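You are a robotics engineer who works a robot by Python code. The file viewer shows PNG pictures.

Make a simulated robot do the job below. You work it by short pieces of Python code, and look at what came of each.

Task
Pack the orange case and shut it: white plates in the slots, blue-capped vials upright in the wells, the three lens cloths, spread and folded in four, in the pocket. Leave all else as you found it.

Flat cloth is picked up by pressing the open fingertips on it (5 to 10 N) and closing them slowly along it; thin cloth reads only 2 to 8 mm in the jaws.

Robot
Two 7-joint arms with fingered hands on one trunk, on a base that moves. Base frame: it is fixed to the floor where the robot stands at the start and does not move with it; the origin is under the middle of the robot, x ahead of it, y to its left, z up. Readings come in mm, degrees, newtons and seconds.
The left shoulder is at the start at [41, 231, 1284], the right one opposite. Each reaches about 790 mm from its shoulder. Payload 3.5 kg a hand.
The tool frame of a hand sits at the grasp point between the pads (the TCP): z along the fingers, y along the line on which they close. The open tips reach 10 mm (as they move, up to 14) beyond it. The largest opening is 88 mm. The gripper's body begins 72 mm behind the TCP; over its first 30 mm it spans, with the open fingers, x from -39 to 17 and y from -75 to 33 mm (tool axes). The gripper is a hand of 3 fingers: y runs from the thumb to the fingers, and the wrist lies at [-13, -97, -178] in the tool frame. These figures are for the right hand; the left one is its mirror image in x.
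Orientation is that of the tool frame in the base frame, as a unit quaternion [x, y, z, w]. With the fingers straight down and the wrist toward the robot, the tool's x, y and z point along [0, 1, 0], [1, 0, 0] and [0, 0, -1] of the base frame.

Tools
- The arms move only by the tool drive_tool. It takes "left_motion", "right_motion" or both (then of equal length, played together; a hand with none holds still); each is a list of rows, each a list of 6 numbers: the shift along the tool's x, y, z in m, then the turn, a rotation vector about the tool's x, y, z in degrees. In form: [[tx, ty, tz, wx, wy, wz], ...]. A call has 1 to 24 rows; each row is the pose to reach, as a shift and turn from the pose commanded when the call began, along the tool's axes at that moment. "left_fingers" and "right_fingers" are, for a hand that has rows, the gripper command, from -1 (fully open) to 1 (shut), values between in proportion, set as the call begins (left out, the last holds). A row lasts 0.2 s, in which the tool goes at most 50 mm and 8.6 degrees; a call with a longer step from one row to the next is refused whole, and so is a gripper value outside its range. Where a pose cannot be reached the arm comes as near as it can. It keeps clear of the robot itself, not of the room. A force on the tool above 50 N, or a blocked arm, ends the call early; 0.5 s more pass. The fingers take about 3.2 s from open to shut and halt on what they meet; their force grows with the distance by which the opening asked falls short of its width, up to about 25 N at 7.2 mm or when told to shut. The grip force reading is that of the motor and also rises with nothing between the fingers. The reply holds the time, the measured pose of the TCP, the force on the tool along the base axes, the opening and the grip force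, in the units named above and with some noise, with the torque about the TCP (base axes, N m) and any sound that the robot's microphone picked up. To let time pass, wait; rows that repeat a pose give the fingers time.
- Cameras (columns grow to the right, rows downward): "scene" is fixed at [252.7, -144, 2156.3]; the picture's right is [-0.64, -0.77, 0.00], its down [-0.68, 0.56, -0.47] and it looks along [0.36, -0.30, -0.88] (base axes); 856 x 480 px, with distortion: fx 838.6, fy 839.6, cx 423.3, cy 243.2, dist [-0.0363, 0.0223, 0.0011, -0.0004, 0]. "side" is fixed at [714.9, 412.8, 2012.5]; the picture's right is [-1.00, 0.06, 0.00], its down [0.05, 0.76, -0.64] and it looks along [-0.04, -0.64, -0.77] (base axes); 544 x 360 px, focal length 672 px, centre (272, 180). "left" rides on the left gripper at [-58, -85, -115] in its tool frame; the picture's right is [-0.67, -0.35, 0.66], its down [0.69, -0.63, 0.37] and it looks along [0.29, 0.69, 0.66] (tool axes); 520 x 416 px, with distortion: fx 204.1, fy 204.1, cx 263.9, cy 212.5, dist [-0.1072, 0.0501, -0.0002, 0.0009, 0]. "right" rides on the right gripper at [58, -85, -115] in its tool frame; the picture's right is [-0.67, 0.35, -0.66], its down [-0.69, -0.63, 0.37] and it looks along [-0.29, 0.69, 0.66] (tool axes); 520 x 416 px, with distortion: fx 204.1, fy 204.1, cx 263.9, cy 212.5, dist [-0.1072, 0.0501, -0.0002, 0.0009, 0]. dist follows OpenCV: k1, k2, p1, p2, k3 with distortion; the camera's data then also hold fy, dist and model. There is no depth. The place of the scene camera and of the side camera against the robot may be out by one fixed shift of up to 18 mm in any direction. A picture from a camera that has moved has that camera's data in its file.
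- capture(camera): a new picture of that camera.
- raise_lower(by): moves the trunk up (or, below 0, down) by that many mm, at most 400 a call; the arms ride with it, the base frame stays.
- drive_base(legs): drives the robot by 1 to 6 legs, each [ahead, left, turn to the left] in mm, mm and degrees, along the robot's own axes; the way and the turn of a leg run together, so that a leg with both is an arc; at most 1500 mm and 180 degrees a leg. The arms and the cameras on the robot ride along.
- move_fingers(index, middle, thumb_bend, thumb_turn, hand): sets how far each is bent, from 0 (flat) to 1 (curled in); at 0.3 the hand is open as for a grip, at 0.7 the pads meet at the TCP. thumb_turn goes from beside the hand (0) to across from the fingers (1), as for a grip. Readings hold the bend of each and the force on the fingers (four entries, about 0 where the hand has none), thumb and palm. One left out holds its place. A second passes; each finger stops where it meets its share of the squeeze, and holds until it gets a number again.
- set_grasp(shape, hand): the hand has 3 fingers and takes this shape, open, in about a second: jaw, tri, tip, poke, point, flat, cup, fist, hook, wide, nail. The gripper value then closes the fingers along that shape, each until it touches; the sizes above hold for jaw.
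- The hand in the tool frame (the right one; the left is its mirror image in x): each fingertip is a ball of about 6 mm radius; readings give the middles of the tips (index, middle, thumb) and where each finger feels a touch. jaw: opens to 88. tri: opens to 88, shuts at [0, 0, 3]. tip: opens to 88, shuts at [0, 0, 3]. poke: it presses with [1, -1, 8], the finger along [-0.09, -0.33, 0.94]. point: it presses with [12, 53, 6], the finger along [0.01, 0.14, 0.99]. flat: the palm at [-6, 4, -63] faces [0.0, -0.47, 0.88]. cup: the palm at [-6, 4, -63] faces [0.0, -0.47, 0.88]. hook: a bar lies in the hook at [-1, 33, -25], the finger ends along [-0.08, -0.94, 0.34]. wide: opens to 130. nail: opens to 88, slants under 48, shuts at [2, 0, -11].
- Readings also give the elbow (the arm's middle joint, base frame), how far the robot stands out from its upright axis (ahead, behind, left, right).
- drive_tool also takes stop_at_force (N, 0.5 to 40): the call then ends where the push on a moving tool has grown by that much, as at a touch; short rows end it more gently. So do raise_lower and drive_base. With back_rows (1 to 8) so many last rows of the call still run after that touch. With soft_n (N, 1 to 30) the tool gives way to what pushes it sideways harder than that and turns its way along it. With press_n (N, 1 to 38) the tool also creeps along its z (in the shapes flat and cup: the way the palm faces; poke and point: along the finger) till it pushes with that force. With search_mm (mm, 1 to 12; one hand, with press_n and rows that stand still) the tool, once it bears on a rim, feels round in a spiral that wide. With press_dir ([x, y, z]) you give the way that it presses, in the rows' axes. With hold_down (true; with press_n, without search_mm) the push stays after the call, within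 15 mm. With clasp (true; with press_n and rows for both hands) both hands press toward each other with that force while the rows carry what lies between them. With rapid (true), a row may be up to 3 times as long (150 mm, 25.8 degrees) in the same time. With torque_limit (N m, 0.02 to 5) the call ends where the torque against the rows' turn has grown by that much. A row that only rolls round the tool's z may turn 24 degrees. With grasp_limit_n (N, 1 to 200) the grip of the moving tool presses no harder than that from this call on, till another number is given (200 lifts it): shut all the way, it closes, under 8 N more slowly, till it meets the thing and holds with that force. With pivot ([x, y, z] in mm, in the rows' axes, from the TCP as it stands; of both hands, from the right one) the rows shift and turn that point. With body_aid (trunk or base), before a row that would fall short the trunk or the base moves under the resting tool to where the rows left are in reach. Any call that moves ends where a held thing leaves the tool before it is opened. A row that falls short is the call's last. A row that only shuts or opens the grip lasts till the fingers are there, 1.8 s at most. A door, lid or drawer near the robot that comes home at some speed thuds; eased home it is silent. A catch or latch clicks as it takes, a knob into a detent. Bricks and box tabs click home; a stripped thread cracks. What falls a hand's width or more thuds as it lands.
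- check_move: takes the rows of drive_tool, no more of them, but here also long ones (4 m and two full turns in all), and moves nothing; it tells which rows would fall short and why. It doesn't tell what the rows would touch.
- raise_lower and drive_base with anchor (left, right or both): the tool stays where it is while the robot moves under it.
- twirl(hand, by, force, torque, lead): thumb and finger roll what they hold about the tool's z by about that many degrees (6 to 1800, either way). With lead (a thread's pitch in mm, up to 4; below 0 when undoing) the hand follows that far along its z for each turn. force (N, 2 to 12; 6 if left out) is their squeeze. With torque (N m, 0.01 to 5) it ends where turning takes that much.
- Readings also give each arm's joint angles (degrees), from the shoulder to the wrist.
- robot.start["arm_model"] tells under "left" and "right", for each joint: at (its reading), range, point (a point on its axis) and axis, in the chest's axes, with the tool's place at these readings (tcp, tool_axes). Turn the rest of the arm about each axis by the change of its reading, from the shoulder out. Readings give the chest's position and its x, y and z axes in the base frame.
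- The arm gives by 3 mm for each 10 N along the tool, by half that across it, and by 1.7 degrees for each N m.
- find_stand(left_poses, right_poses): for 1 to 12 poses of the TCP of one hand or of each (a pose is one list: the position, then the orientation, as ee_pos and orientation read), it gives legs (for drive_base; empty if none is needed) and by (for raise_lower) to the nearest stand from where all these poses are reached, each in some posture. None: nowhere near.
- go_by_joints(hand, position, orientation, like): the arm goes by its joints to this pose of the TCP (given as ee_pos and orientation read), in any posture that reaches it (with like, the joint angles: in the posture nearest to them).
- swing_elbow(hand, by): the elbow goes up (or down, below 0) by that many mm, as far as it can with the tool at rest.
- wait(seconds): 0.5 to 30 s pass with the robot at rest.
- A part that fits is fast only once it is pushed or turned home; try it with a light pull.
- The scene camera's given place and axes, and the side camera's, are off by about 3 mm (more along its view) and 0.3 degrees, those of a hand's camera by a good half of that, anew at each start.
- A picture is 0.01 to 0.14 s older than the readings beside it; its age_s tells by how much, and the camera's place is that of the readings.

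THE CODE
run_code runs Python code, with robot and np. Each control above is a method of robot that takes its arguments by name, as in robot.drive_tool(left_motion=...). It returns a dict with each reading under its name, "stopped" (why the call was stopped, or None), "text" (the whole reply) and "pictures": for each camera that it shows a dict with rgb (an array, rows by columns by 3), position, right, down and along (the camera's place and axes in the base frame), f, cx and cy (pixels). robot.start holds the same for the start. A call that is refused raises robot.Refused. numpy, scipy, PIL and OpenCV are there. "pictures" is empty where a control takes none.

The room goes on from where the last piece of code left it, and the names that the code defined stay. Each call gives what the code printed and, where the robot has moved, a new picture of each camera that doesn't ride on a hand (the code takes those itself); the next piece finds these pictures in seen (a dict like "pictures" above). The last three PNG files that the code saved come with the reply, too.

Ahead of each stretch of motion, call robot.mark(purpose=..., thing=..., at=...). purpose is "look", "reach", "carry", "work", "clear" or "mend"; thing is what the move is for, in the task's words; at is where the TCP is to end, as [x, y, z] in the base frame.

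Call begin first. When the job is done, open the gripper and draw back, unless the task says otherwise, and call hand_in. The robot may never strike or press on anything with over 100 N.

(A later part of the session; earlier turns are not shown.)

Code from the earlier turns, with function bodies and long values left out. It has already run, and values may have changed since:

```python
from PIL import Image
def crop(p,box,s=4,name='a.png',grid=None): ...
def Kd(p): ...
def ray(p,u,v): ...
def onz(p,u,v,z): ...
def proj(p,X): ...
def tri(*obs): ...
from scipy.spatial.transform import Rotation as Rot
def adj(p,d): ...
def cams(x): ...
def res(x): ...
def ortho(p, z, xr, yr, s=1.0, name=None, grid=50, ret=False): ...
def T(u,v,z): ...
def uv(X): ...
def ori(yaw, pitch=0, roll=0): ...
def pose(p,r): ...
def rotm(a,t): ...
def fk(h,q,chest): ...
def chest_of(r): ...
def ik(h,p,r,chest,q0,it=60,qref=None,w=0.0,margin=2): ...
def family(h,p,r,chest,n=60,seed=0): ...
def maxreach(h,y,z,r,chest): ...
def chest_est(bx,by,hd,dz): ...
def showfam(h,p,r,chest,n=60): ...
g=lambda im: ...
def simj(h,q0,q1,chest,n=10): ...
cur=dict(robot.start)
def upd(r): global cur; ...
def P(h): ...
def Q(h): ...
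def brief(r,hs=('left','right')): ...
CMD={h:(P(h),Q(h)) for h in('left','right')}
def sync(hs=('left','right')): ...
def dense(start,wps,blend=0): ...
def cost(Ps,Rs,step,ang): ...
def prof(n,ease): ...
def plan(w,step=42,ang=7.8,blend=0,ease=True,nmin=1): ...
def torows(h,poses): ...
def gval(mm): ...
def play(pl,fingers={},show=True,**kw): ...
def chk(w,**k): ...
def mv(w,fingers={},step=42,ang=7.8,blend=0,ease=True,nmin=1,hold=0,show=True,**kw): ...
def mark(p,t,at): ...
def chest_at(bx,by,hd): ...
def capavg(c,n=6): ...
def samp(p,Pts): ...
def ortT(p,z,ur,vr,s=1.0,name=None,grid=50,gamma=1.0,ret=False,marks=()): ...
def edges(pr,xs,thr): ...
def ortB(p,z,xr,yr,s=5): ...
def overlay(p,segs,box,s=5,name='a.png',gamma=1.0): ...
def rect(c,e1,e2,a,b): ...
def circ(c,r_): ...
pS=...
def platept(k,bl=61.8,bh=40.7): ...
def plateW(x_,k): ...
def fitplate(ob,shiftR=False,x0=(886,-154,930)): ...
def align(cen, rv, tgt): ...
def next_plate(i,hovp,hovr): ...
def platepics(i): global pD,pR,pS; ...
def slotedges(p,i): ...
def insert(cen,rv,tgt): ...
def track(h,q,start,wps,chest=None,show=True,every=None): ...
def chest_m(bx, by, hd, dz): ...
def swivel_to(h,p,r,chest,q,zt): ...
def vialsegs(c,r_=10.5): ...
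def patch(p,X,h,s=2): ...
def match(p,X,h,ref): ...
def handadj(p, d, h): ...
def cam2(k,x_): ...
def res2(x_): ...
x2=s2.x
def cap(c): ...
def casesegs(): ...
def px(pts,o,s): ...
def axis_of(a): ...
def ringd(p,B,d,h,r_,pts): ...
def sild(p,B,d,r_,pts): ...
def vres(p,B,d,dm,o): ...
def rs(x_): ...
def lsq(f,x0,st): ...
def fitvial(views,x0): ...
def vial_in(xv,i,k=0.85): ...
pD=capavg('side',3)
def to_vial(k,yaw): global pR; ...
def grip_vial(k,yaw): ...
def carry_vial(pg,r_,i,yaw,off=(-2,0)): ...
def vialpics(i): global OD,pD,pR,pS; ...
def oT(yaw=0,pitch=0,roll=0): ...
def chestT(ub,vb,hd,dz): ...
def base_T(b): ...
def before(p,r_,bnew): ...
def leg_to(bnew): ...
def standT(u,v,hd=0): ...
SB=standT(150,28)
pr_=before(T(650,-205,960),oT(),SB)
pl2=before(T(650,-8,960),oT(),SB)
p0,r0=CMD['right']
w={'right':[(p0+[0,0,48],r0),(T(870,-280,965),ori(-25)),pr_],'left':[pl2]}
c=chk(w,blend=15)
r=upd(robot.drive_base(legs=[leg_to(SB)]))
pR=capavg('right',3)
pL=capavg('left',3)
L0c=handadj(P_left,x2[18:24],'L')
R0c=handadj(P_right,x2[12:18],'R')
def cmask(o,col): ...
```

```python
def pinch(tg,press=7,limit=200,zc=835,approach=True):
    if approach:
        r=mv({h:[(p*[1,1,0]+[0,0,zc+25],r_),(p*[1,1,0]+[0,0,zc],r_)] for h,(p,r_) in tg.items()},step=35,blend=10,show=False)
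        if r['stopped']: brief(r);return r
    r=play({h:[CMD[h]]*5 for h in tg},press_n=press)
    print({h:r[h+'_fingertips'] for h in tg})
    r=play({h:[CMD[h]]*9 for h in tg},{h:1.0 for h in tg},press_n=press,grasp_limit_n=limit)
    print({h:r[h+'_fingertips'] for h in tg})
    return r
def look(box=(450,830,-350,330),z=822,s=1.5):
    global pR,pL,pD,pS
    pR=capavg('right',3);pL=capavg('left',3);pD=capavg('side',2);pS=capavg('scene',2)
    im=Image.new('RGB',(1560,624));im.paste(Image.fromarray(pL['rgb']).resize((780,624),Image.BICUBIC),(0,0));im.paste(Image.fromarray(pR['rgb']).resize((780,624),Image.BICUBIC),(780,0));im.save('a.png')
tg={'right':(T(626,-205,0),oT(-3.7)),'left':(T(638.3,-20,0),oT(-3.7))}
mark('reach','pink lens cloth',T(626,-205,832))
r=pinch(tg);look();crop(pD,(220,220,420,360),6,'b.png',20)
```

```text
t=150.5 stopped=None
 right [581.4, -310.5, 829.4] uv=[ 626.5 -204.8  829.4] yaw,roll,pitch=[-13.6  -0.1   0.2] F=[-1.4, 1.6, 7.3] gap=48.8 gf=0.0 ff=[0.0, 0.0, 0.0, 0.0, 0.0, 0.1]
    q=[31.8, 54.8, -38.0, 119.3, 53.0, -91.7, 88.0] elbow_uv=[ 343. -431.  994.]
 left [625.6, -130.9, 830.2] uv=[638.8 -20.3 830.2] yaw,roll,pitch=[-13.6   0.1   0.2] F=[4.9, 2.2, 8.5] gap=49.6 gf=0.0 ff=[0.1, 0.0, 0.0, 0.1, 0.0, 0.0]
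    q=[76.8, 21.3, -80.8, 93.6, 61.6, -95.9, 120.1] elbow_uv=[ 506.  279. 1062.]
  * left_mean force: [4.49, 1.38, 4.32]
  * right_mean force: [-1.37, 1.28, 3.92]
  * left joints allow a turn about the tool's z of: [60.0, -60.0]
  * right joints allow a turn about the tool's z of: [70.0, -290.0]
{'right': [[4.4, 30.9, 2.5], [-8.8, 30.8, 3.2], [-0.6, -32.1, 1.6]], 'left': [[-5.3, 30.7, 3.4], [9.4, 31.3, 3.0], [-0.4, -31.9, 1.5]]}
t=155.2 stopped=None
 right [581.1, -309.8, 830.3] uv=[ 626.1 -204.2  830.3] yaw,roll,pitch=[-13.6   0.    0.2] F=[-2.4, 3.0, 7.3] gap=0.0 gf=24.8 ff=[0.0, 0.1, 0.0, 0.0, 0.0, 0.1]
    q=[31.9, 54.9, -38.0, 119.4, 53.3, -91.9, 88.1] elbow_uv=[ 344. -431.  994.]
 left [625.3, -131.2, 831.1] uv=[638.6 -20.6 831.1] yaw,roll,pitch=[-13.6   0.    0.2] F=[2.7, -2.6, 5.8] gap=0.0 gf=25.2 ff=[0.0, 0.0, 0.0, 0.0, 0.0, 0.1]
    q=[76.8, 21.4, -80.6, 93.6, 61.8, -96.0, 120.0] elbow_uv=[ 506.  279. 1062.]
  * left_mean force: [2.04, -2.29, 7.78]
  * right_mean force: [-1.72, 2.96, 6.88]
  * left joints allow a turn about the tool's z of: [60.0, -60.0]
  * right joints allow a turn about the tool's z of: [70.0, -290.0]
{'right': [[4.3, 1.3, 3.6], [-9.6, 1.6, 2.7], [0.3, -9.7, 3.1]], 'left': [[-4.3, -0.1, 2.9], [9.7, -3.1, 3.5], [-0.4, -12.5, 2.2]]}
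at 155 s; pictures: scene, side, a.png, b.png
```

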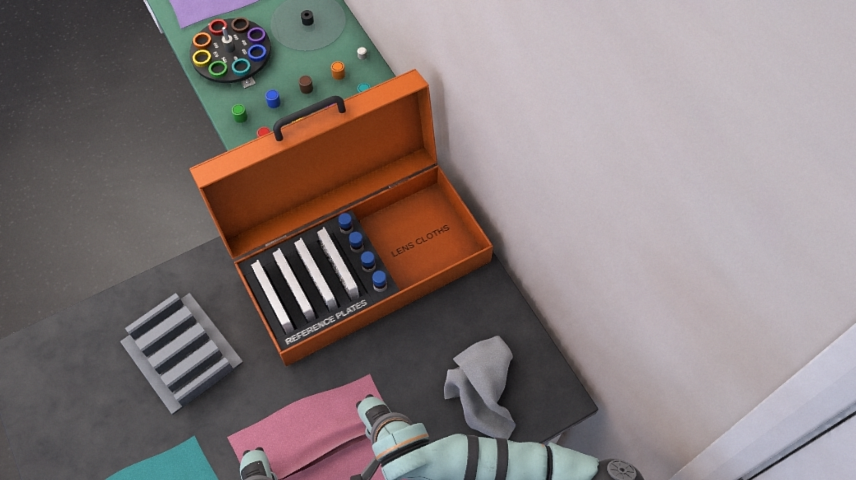

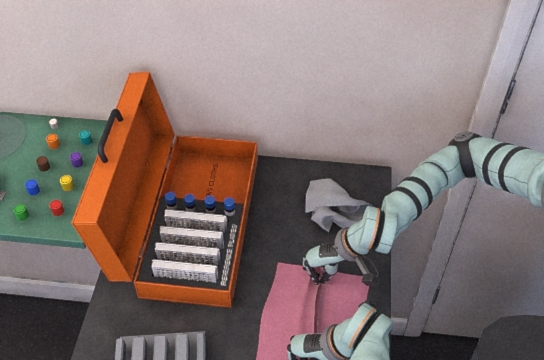

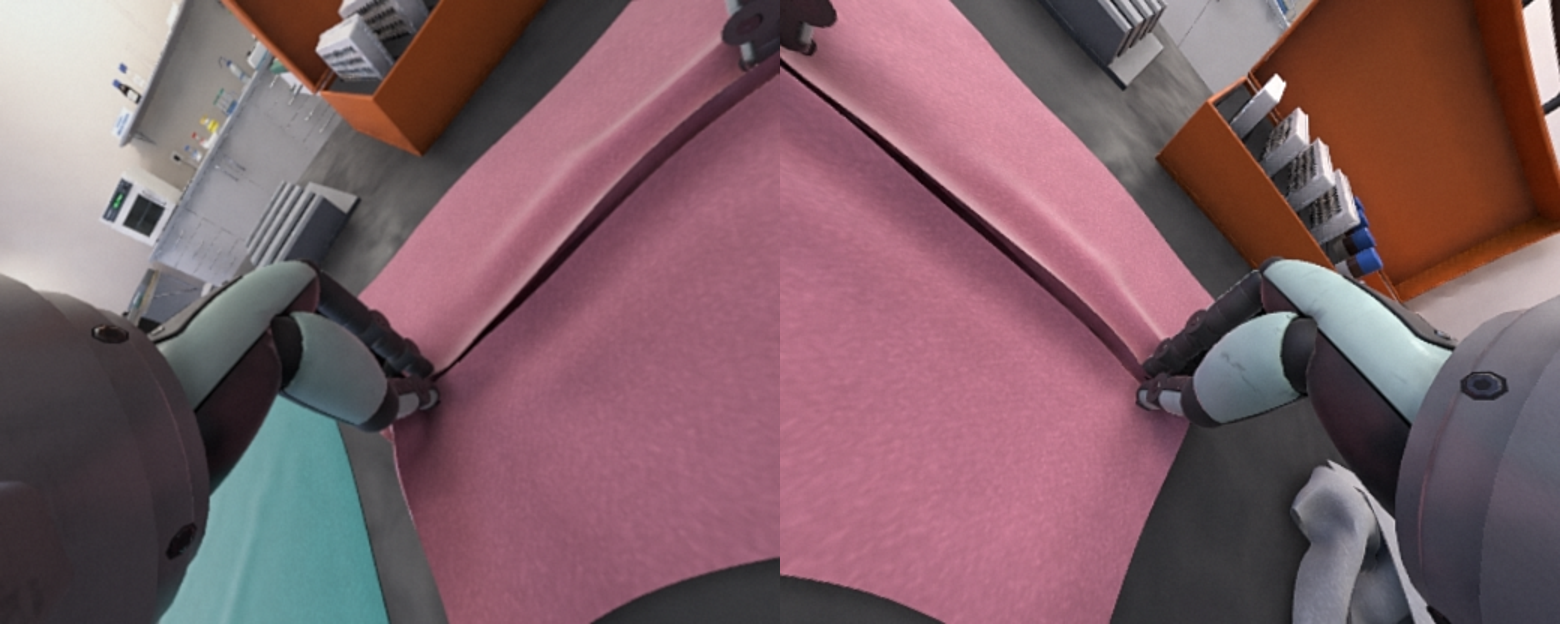

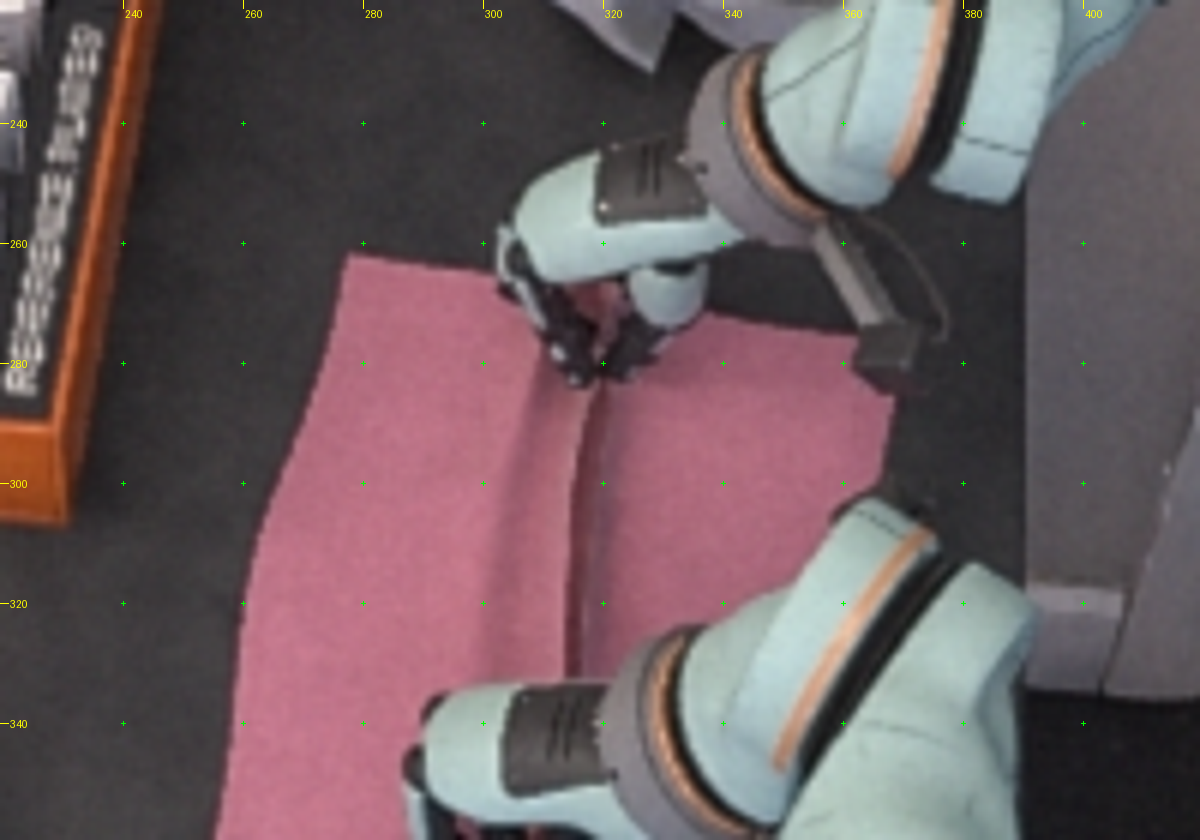

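```python
def colspan(p,col,vv,z=822,ur=(470,800)):
    o,us,vs=ortT(p,z,ur,(-560,330),1,ret=True);m=cmask(o,col)
    return [(v,float(us[m[:,np.argmin(abs(vs-v))]].min(initial=999)),float(us[m[:,np.argmin(abs(vs-v))]].max(initial=0))) for v in vv]
print(colspan(pD,'pink',(-225,-200,-150,-105)),colspan(pS,'pink',(-225,-200,-150,-105,-60,-10)))
mark('work','pink lens cloth',T(735,-205,950))
def two(u,z,pitch=0,vr=-205,vl=-20,du=12.3,yaw=-3.7): return {'right':(T(u,vr,z),oT(yaw,pitch)),'left':(T(u+du,vl,z),oT(yaw,pitch))}
def seq(*a): return {h:[x_[h] for x_ in a] for h in a[0]}
r=mv(seq(two(626,880),two(650,935),two(725,955,0,du=0,yaw=0,vr=-205.3,vl=-19.7)),step=25,blend=20,hold=2)
look();crop(pD,(200,180,400,360),6,'b.png',20)
```

```text
[(-225, 536.0, 714.0), (-200, 522.0, 716.0), (-150, 543.0, 726.0), (-105, 598.0, 732.0)] [(-225, 681.0, 713.0), (-200, 679.0, 716.0), (-150, 576.0, 725.0), (-105, 591.0, 731.0), (-60, 616.0, 729.0), (-10, 696.0, 731.0)]
t=157.6 stopped=None
 right [678.9, -329.2, 952.0] uv=[ 725.8 -206.3  952. ] yaw,roll,pitch=[-10.   -0.1  -0.1] F=[-1.6, 3.3, -0.1] gap=0.0 gf=25.0 ff=[0.0, 0.0, 0.0, 0.0, 0.0, 0.0]
    q=[53.2, 53.5, -32.6, 103.9, 74.7, -99.3, 76.4] elbow_uv=[ 423. -405. 1053.]
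 left [711.4, -145.2, 951.3] uv=[725.8 -19.5 951.3] yaw,roll,pitch=[-10.1  -0.1  -0.1] F=[2.4, -0.1, -0.5] gap=0.0 gf=25.0 ff=[0.1, 0.1, 0.0, 0.0, 0.0, 0.0]
    q=[88.3, 22.1, -69.2, 80.5, 76.1, -98.4, 107.0] elbow_uv=[ 522.  264. 1129.]
  * left_mean force: [2.18, -0.09, -0.69]
  * right_mean force: [-1.5, 3.21, -0.3]
  * left joints allow a turn about the tool's z of: [110.0, -60.0]
  * right joints allow a turn about the tool's z of: [60.0, -140.0]
at 158 s; pictures: scene, side, a.png, b.png
```

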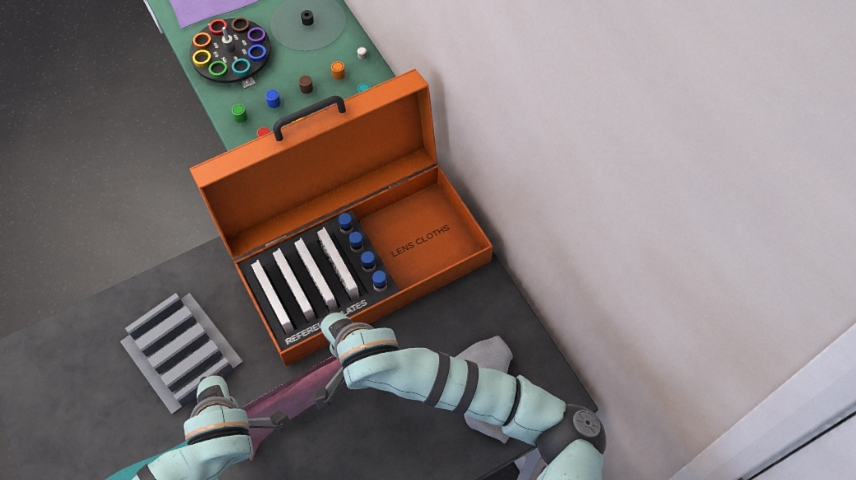

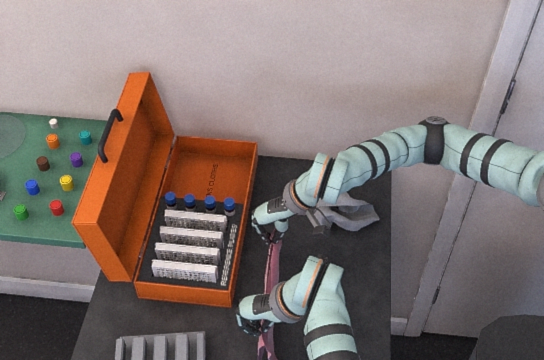

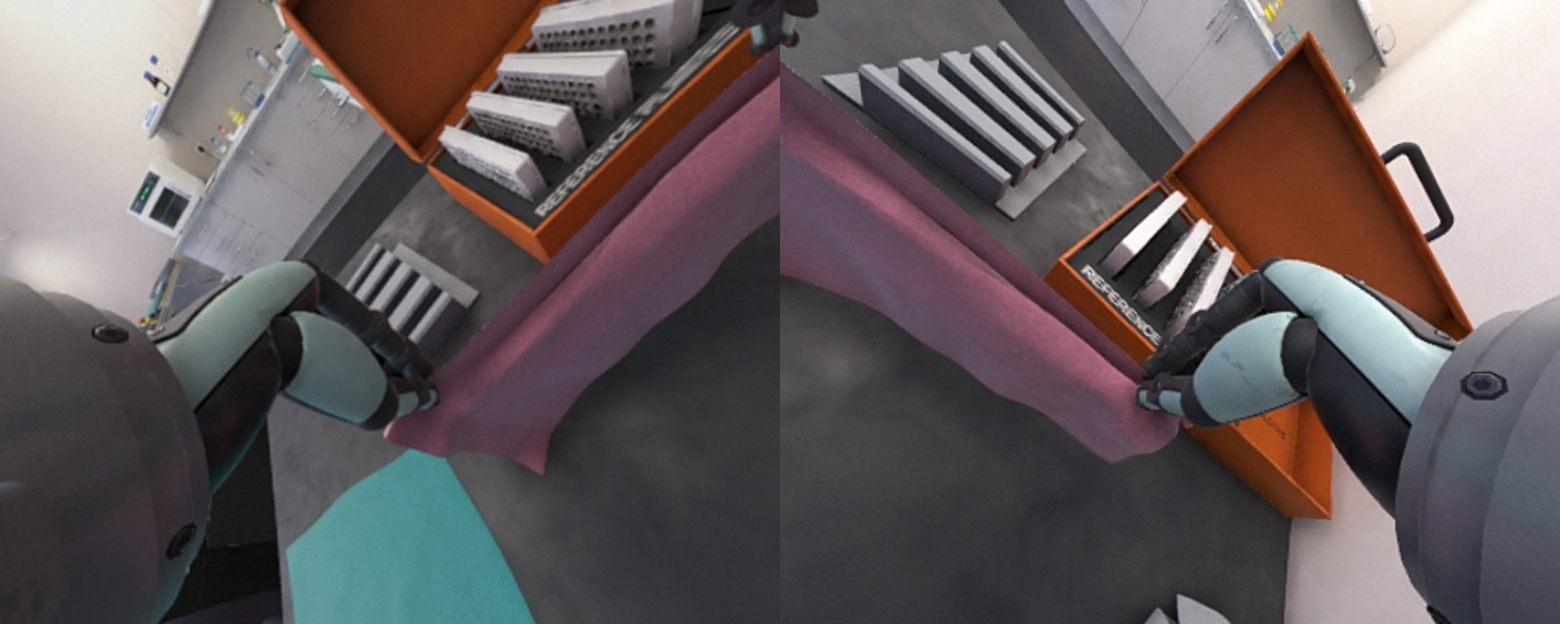

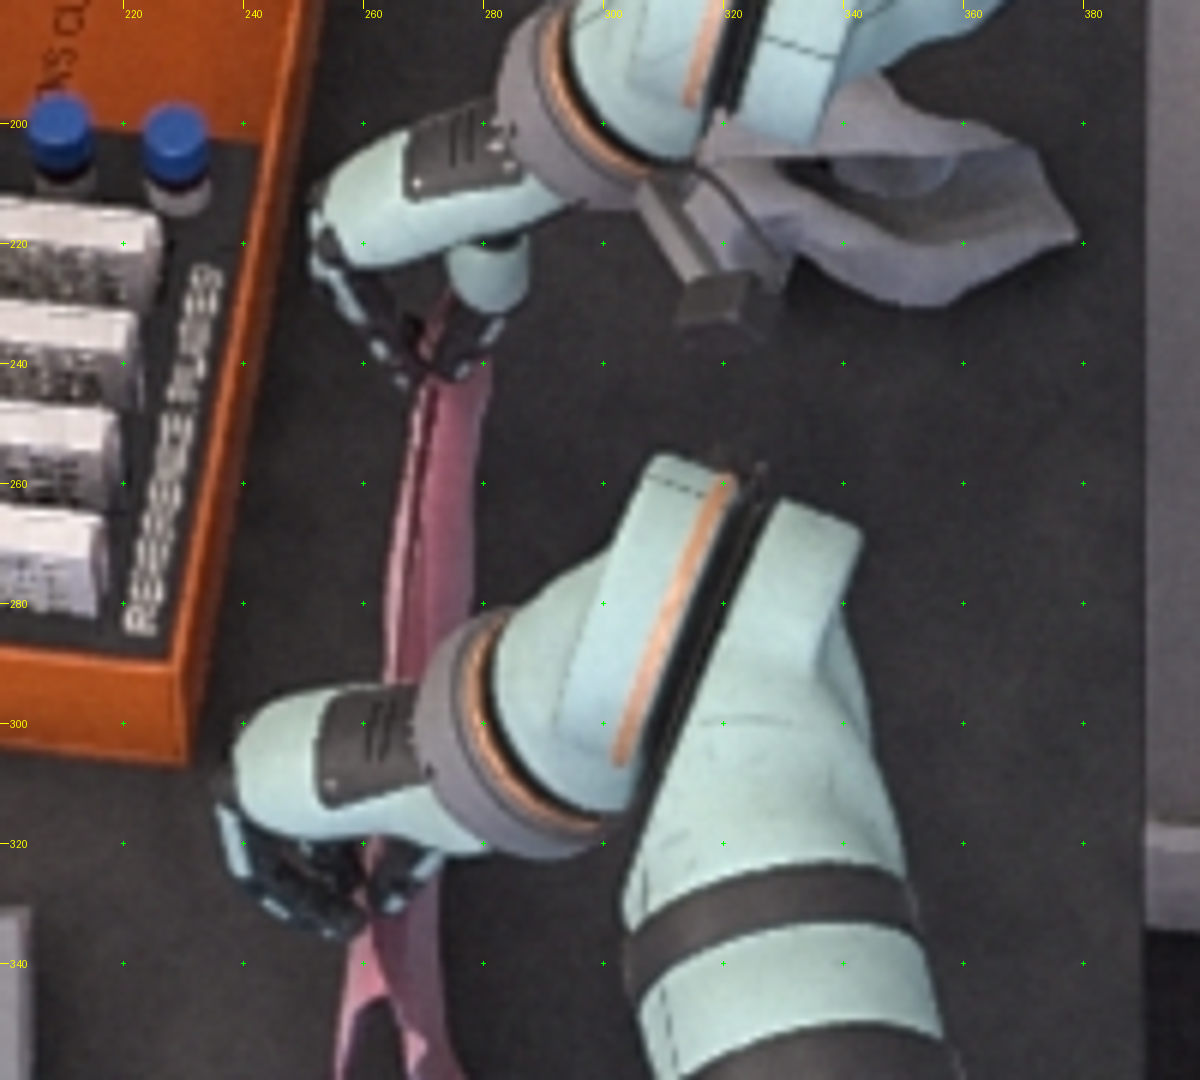

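```python
def tw(u,z,pitch=0,vr=-205.3,vl=-19.7): return two(u,z,pitch,vr,vl,0,0)
w=seq(tw(722,928,3),tw(700,910,8),tw(645,872,18),tw(588,841,28))
c=chk(w,blend=10);print(c)
track('right',cur['right_joint angles'],CMD['right'],w['right']);track('left',cur['left_joint angles'],CMD['left'],w['left'])
if 'every row' in c:
    mark('work','pink lens cloth',T(588,-205,841))
    r=mv(w,step=18,blend=10,hold=1)
    look();crop(pD,(220,200,420,360),6,'b.png',20)
```

```text
every row is in reach
[ 722. -205.  928.] q [ 48.  53. -33. 106.  67. -93.  75.] err 0.2 el [ 411. -408. 1034.] wr [ 616. -218. 1101.]
[ 700. -205.  910.] q [ 41.  54. -32. 113.  57. -89.  78.] err 0.2 el [ 384. -420. 1017.] wr [ 579. -218. 1073.]
[ 645. -205.  872.] q [ 25.  55. -33. 126.  32. -80.  84.] err 0.0 el [ 316. -438.  984.] wr [ 498. -218. 1011.]
[ 588. -205.  841.] q [  8.  54. -36. 132.   2. -71.  91.] err 0.2 el [ 240. -443.  961.] wr [ 419. -218.  953.]
min elbow v -442.8
[722. -20. 928.] q [ 86.  21. -72.  82.  70. -96. 110.] err 0.2 el [ 522.  264. 1112.] wr [ 616.   -7. 1101.]
[700. -20. 910.] q [ 83.  22. -75.  90.  63. -99. 119.] err 0.2 el [ 519.  273. 1098.] wr [ 579.   -7. 1073.]
[645. -20. 872.] q [  77.   21.  -83.  102.   51. -112.  137.] err 0.0 el [ 508.  276. 1059.] wr [ 498.   -7. 1011.]
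[588. -20. 841.] q [  68.   16.  -90.  107.   41. -129.  151.] err 0.1 el [ 483.  268. 1006.] wr [419.  -7. 953.]
min elbow v 261.1
t=162.1 stopped=None
 right [543.2, -304.9, 838.5] uv=[ 587.9 -205.9  838.5] yaw,roll,pitch=[-9.9  0.1 28. ] F=[-0.3, 3.1, 0.6] gap=0.0 gf=24.8 ff=[0.0, 0.0, 0.0, 0.1, 0.0, 0.1]
    q=[8.2, 54.2, -35.8, 131.9, 1.6, -70.7, 90.8] elbow_uv=[ 239. -443.  961.]
 left [575.5, -120.9, 837.8] uv=[587.8 -19.1 837.8] yaw,roll,pitch=[-9.9 -0.1 27.8] F=[3.8, -2.3, 0.7] gap=0.0 gf=25.4 ff=[0.0, 0.0, 0.0, 0.1, 0.1, 0.0]
    q=[66.2, 16.4, -89.0, 106.9, 38.9, -128.1, 149.3] elbow_uv=[ 476.  272. 1001.]
  * left joints allow a turn about the tool's z of: [170.0, -50.0]
  * right joints allow a turn about the tool's z of: [80.0, -290.0]
at 162 s; pictures: scene, side, a.png, b.png
```

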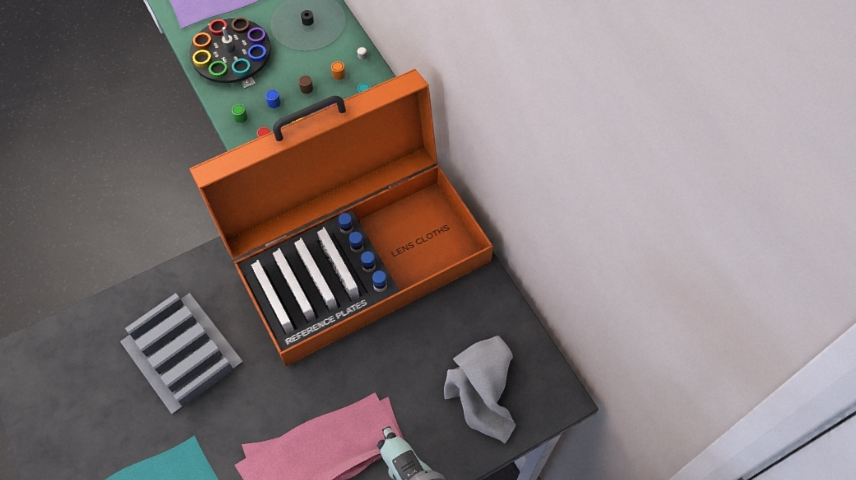

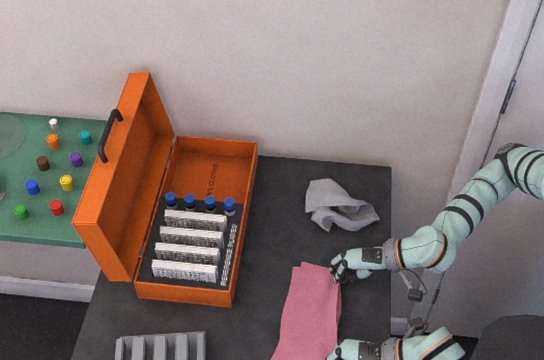

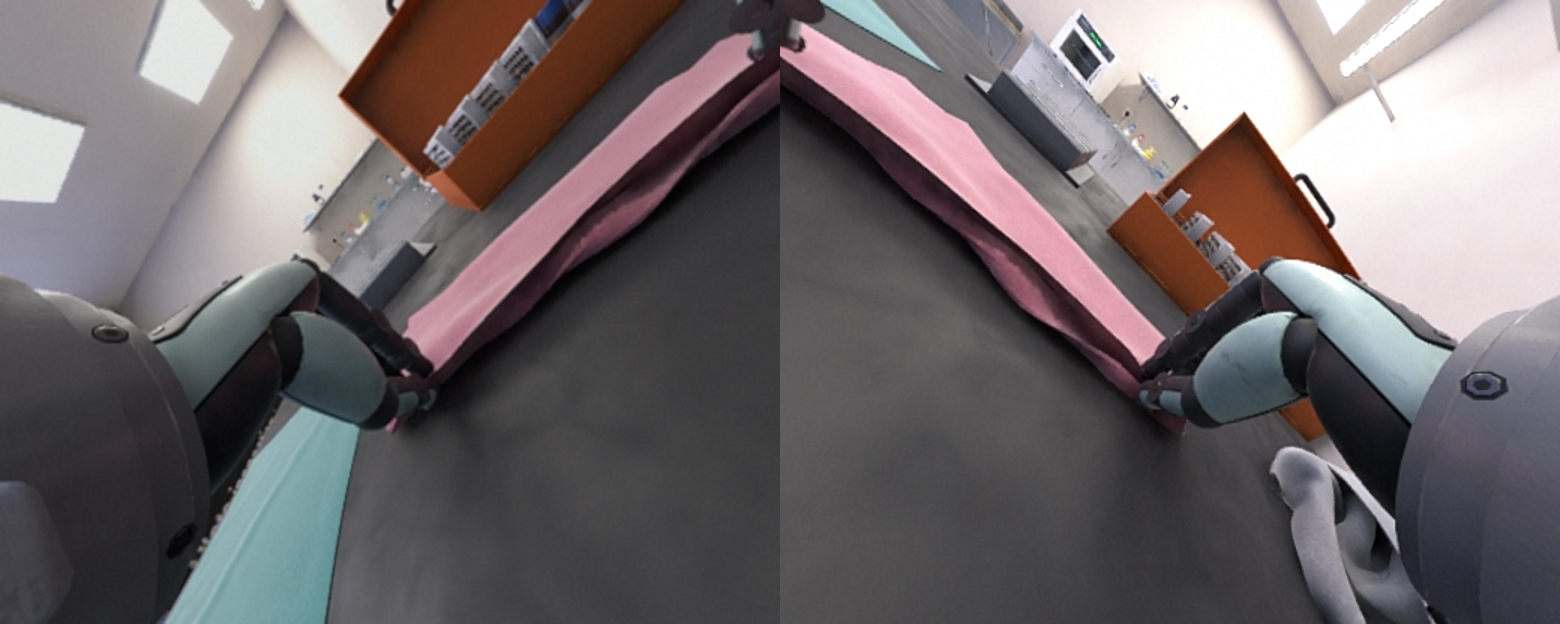

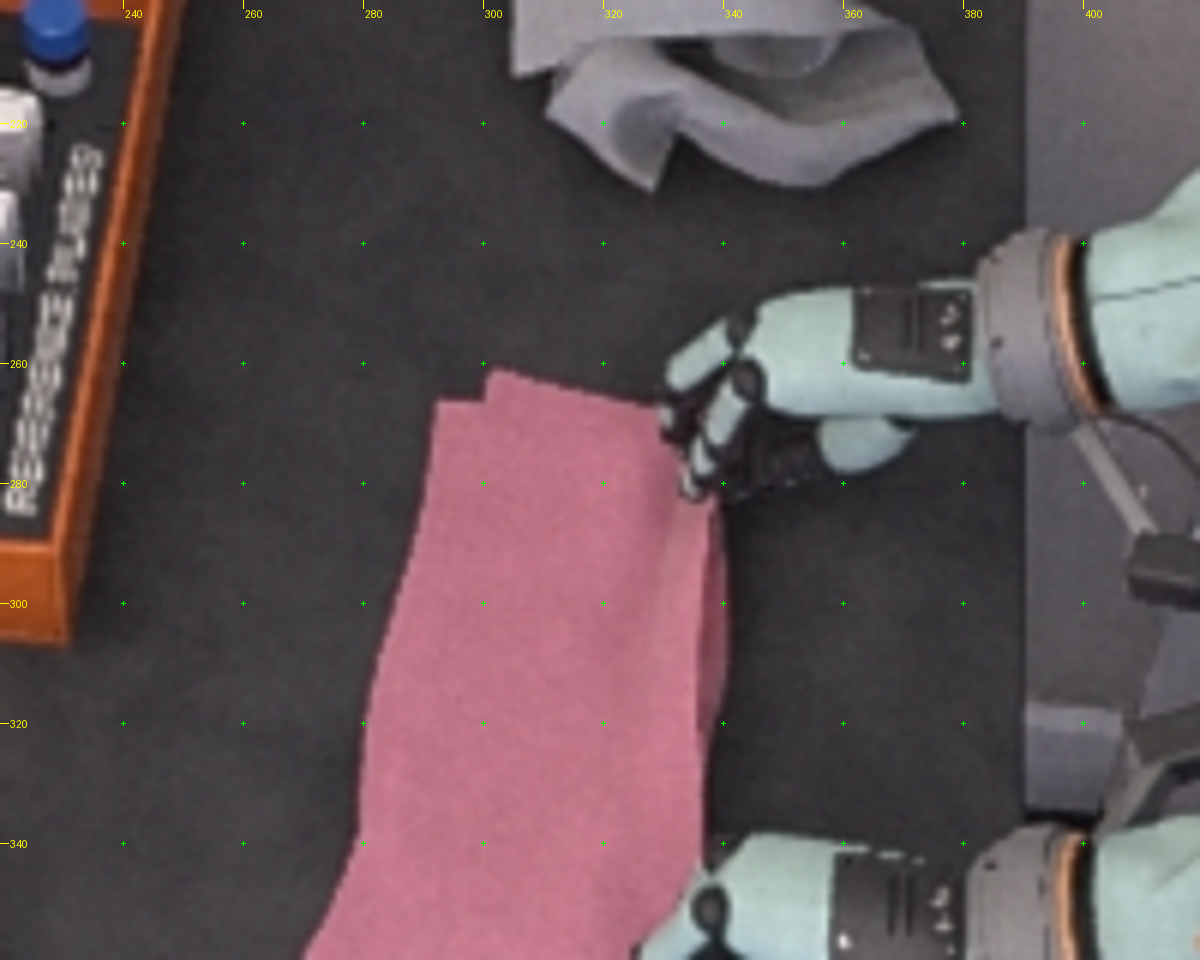

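```python
mark('clear','pink lens cloth',T(600,-205,960))
r=mv(seq(tw(586,847,28)),{'right':gval(28),'left':gval(28)},nmin=4,ease=False,hold=1,show=False)
r=mv({'right':[(T(570,-205,865),oT(0,25)),(T(600,-205,960),oT(0,0))],'left':[(T(570,-20,865),oT(0,25)),(T(600,30,960),oT(0,0))]},{'right':gval(50),'left':gval(50)},step=35,blend=12)
look()
def orthos(ps,ur=(480,790),vr=(-300,80),z=824,s=2,name='b.png',gamma=0.9,marks=()):
    ims=[ortT(p,z,ur,vr,s,None,50,gamma,marks=marks) for p in ps];W,H=ims[0].size;nc=2 if len(ims)>1 else 1
    im=Image.new('RGB',(W*nc,H*((len(ims)+1)//2)))
    for i,a in enumerate(ims): im.paste(a,(W*(i%2),H*(i//2)))
    im.save(name)
orthos([pL,pR,pS,pD])
```

```text
t=165.2 stopped=None
 right [555.4, -306.6, 956.2] uv=[ 600.2 -205.5  956.2] yaw,roll,pitch=[-10.1  -0.   -0.3] F=[-0.2, 2.2, -1.9] gap=48.4 gf=0.0 ff=[0.0, 0.1, 0.0, 0.0, 0.1, 0.0]
    q=[38.2, 61.2, -23.6, 133.0, 82.3, -113.7, 95.2] elbow_uv=[ 360. -448. 1040.]
 left [597.0, -74.1, 956.4] uv=[600.8  30.7 956.4] yaw,roll,pitch=[-10.2  -0.   -0.3] F=[4.4, -1.1, -1.5] gap=48.0 gf=0.0 ff=[0.0, 0.1, 0.1, 0.0, 0.0, 0.0]
    q=[72.1, 28.1, -57.5, 116.5, 87.5, -136.1, 134.8] elbow_uv=[ 501.  322. 1060.]
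  * left joints allow a turn about the tool's z of: [170.0, -20.0]
  * right joints allow a turn about the tool's z of: [40.0, -140.0]
at 165 s; pictures: scene, side, a.png, b.png
```

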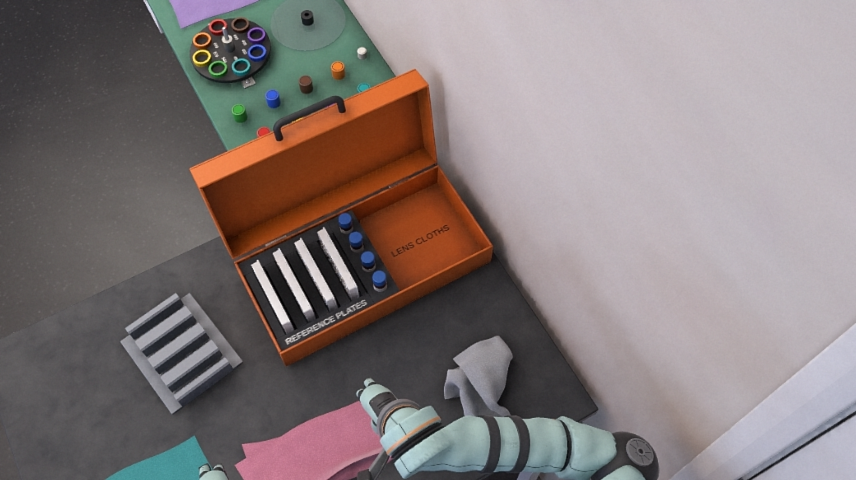

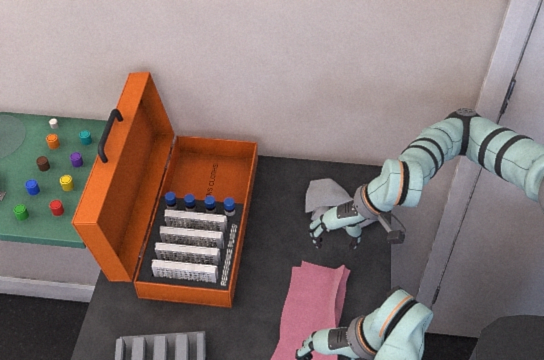

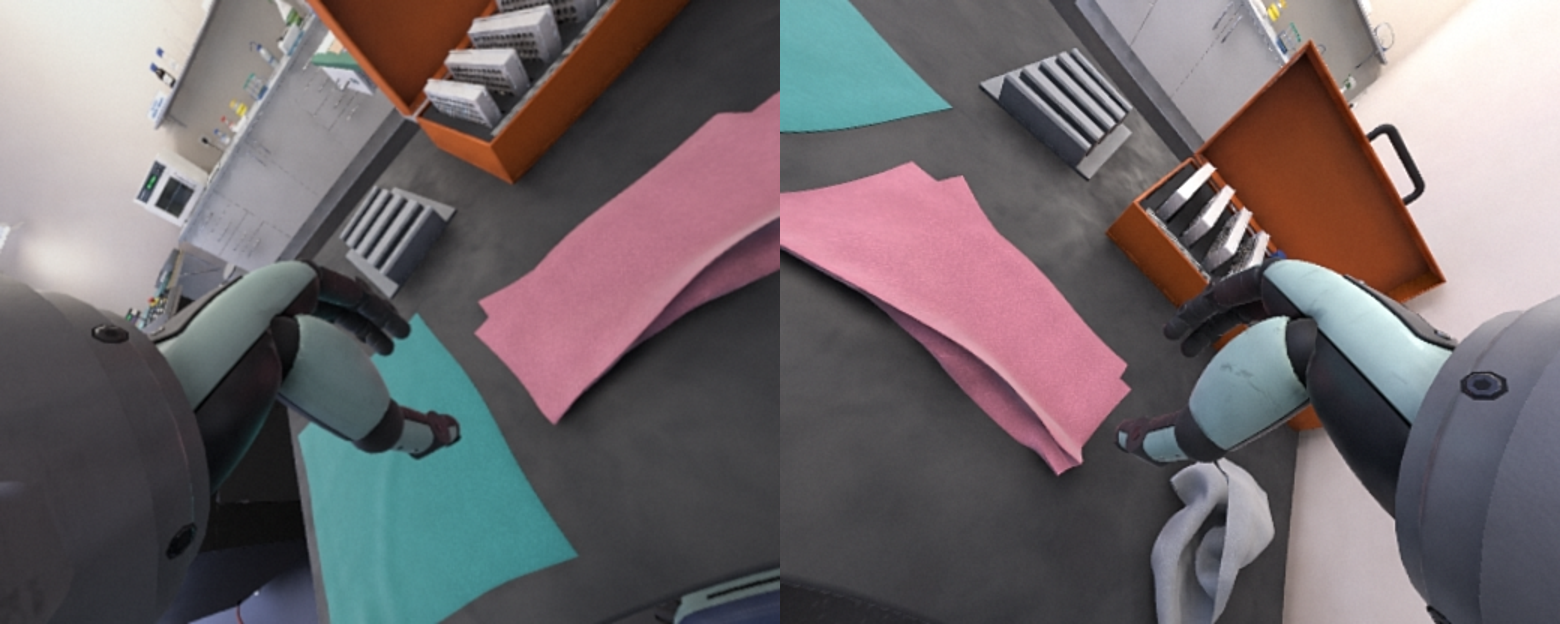

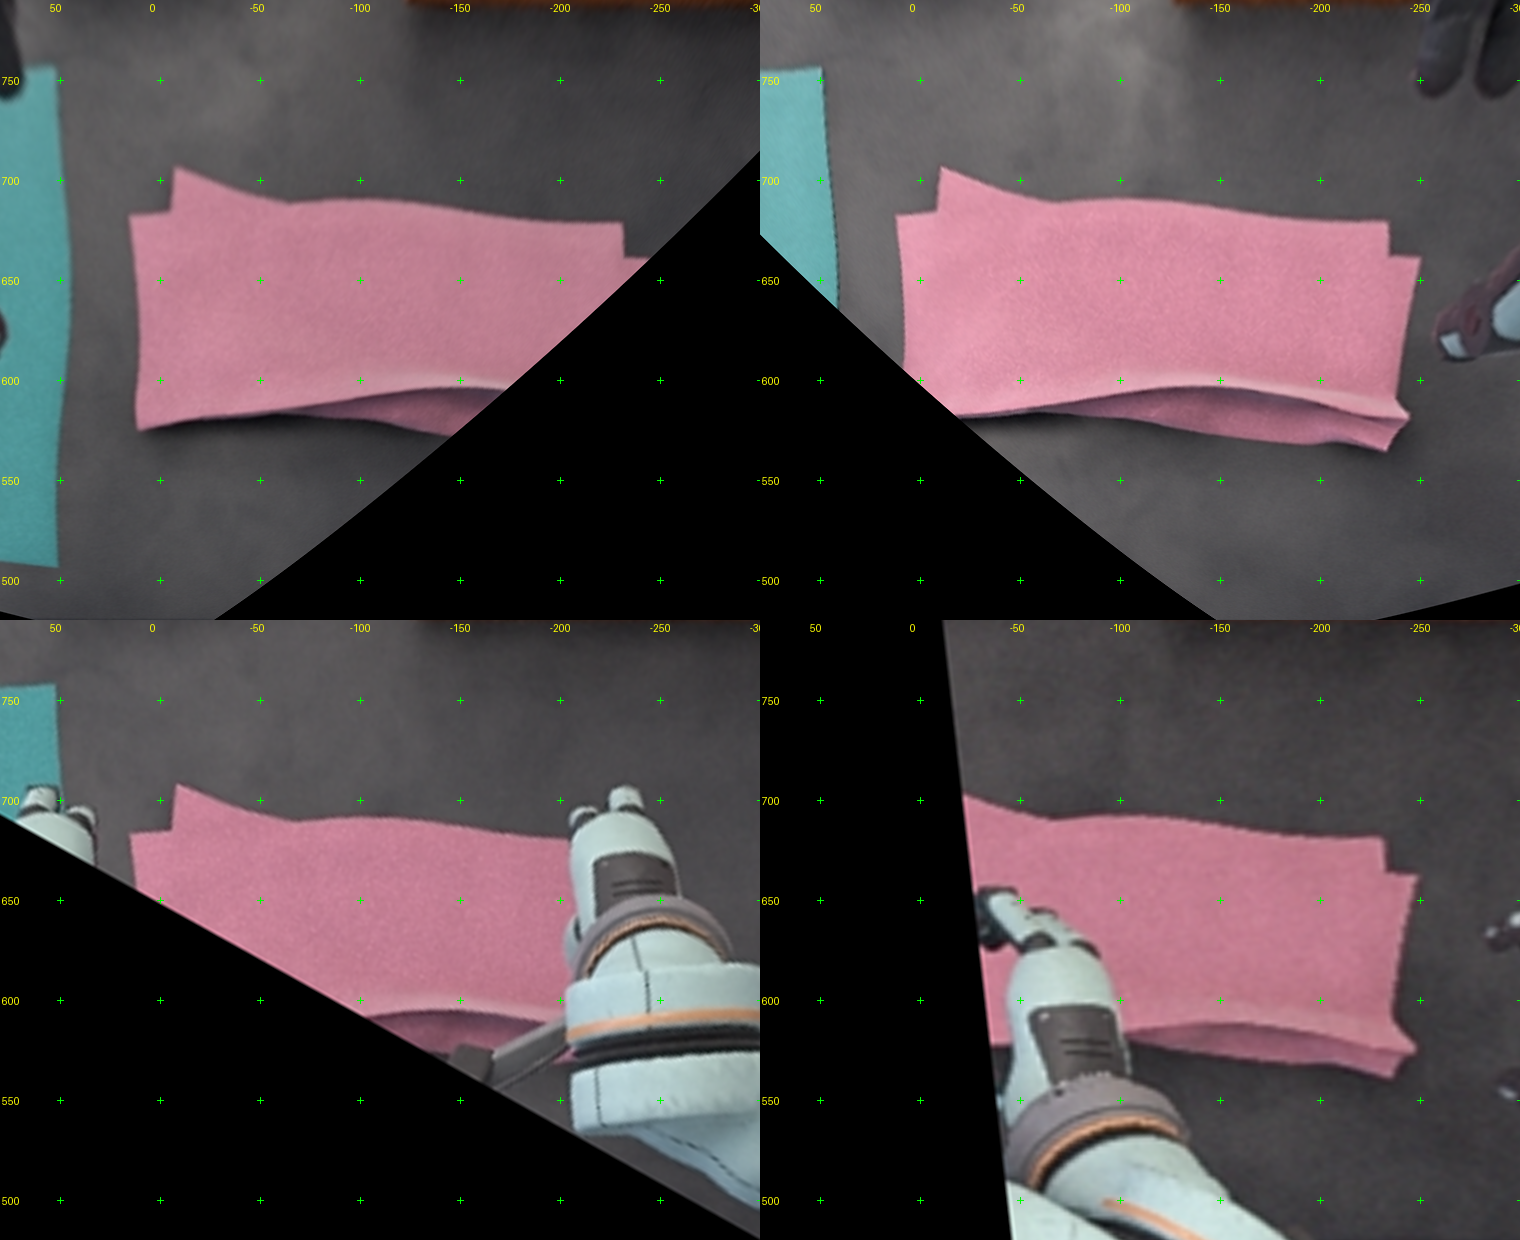

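```python
sync()
mark('mend','pink lens cloth',T(657,-219,832))
tg={'right':(T(657,-219,0),oT(-2)),'left':(T(661,0,0),oT(0))}
r=mv({h:[(p+[0,0,860],r_),(p+[0,0,834],r_)] for h,(p,r_) in tg.items()},{'right':gval(26),'left':gval(26)},step=30,blend=10,hold=1,show=False)
r=pinch(tg,press=5.5,approach=False)
r=mv({'right':[(T(650,-219,868),oT(-2))],'left':[(T(654,0,868),oT(0))]},step=14)
look();orthos([pL,pR,pS,pD])
```

```text
t=169.1 stopped=None
 right [609.0, -329.5, 830.7] uv=[ 657.  -218.7  830.7] yaw,roll,pitch=[-11.9  -0.1   0.2] F=[-2.2, -0.8, 8.1] gap=25.2 gf=0.0 ff=[0.1, 0.0, 0.1, 0.0, 0.0, 0.0]
    q=[30.2, 49.5, -29.9, 112.4, 53.9, -89.9, 75.3] elbow_uv=[ 343. -415.  973.]
 left [650.9, -114.4, 831.6] uv=[660.9   0.4 831.6] yaw,roll,pitch=[-10.   -0.1   0.1] F=[2.8, -1.7, 7.7] gap=26.0 gf=0.2 ff=[0.1, 0.1, 0.0, 0.0, 0.1, 0.0]
    q=[63.8, 19.1, -64.1, 91.4, 54.7, -104.1, 110.2] elbow_uv=[ 477.  288. 1003.]
  * left_mean force: [2.42, -1.76, 3.52]
  * right_mean force: [-1.25, 0.05, 3.41]
  * left joints allow a turn about the tool's z of: [140.0, -60.0]
  * right joints allow a turn about the tool's z of: [110.0, -280.0]
{'right': [[4.7, 19.1, 3.0], [-9.0, 19.2, 3.7], [-0.6, -19.6, 3.6]], 'left': [[-5.7, 19.3, 3.4], [8.9, 18.7, 3.2], [-0.7, -18.8, 3.1]]}
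t=172.5 stopped=None
 right [609.2, -328.7, 831.5] uv=[ 657.  -217.9  831.5] yaw,roll,pitch=[-11.8  -0.    0.4] F=[0.8, 2.9, 5.7] gap=0.0 gf=25.1 ff=[0.0, 0.0, 0.0, 0.0, 0.0, 0.0]
    q=[30.2, 49.5, -29.8, 112.7, 53.8, -90.0, 75.5] elbow_uv=[ 343. -415.  973.]
 left [650.8, -114.8, 832.5] uv=[660.8  -0.  832.5] yaw,roll,pitch=[-10.   -0.1   0.2] F=[3.0, -4.5, 6.2] gap=0.0 gf=24.8 ff=[0.0, 0.0, 0.1, 0.0, 0.0, 0.1]
    q=[63.8, 19.1, -64.0, 91.7, 54.8, -104.5, 110.4] elbow_uv=[ 477.  288. 1003.]
  * left_mean force: [2.95, -3.62, 6.04]
  * right_mean force: [0.85, 2.86, 5.19]
  * left joints allow a turn about the tool's z of: [140.0, -60.0]
  * right joints allow a turn about the tool's z of: [110.0, -280.0]
{'right': [[4.8, 2.8, 3.1], [-11.7, 0.9, 1.8], [-0.1, -5.4, 3.4]], 'left': [[-5.5, 2.8, 4.5], [9.2, -0.5, 2.3], [-0.3, -5.0, 3.1]]}
t=173.7 stopped=None
 right [602.8, -329.6, 865.7] uv=[ 650.9 -219.9  865.7] yaw,roll,pitch=[-11.9   0.3  -0.2] F=[-1.7, 1.8, -1.1] gap=0.0 gf=25.4 ff=[0.0, 0.0, 0.1, 0.0, 0.1, 0.1]
    q=[31.8, 52.2, -27.3, 117.2, 61.0, -96.4, 78.8] elbow_uv=[ 348. -424.  988.]
 left [644.5, -113.8, 866.5] uv=[654.5  -0.2 866.5] yaw,roll,pitch=[-10.   -0.1   0.1] F=[1.8, -1.1, -1.3] gap=0.0 gf=24.9 ff=[0.0, 0.0, 0.0, 0.0, 0.0, 0.1]
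    q=[65.1, 19.7, -60.7, 96.6, 60.4, -112.6, 113.3] elbow_uv=[ 482.  290. 1011.]
  * left joints allow a turn about the tool's z of: [150.0, -40.0]
  * right joints allow a turn about the tool's z of: [50.0, -290.0]
at 174 s; pictures: scene, side, a.png, b.png
```

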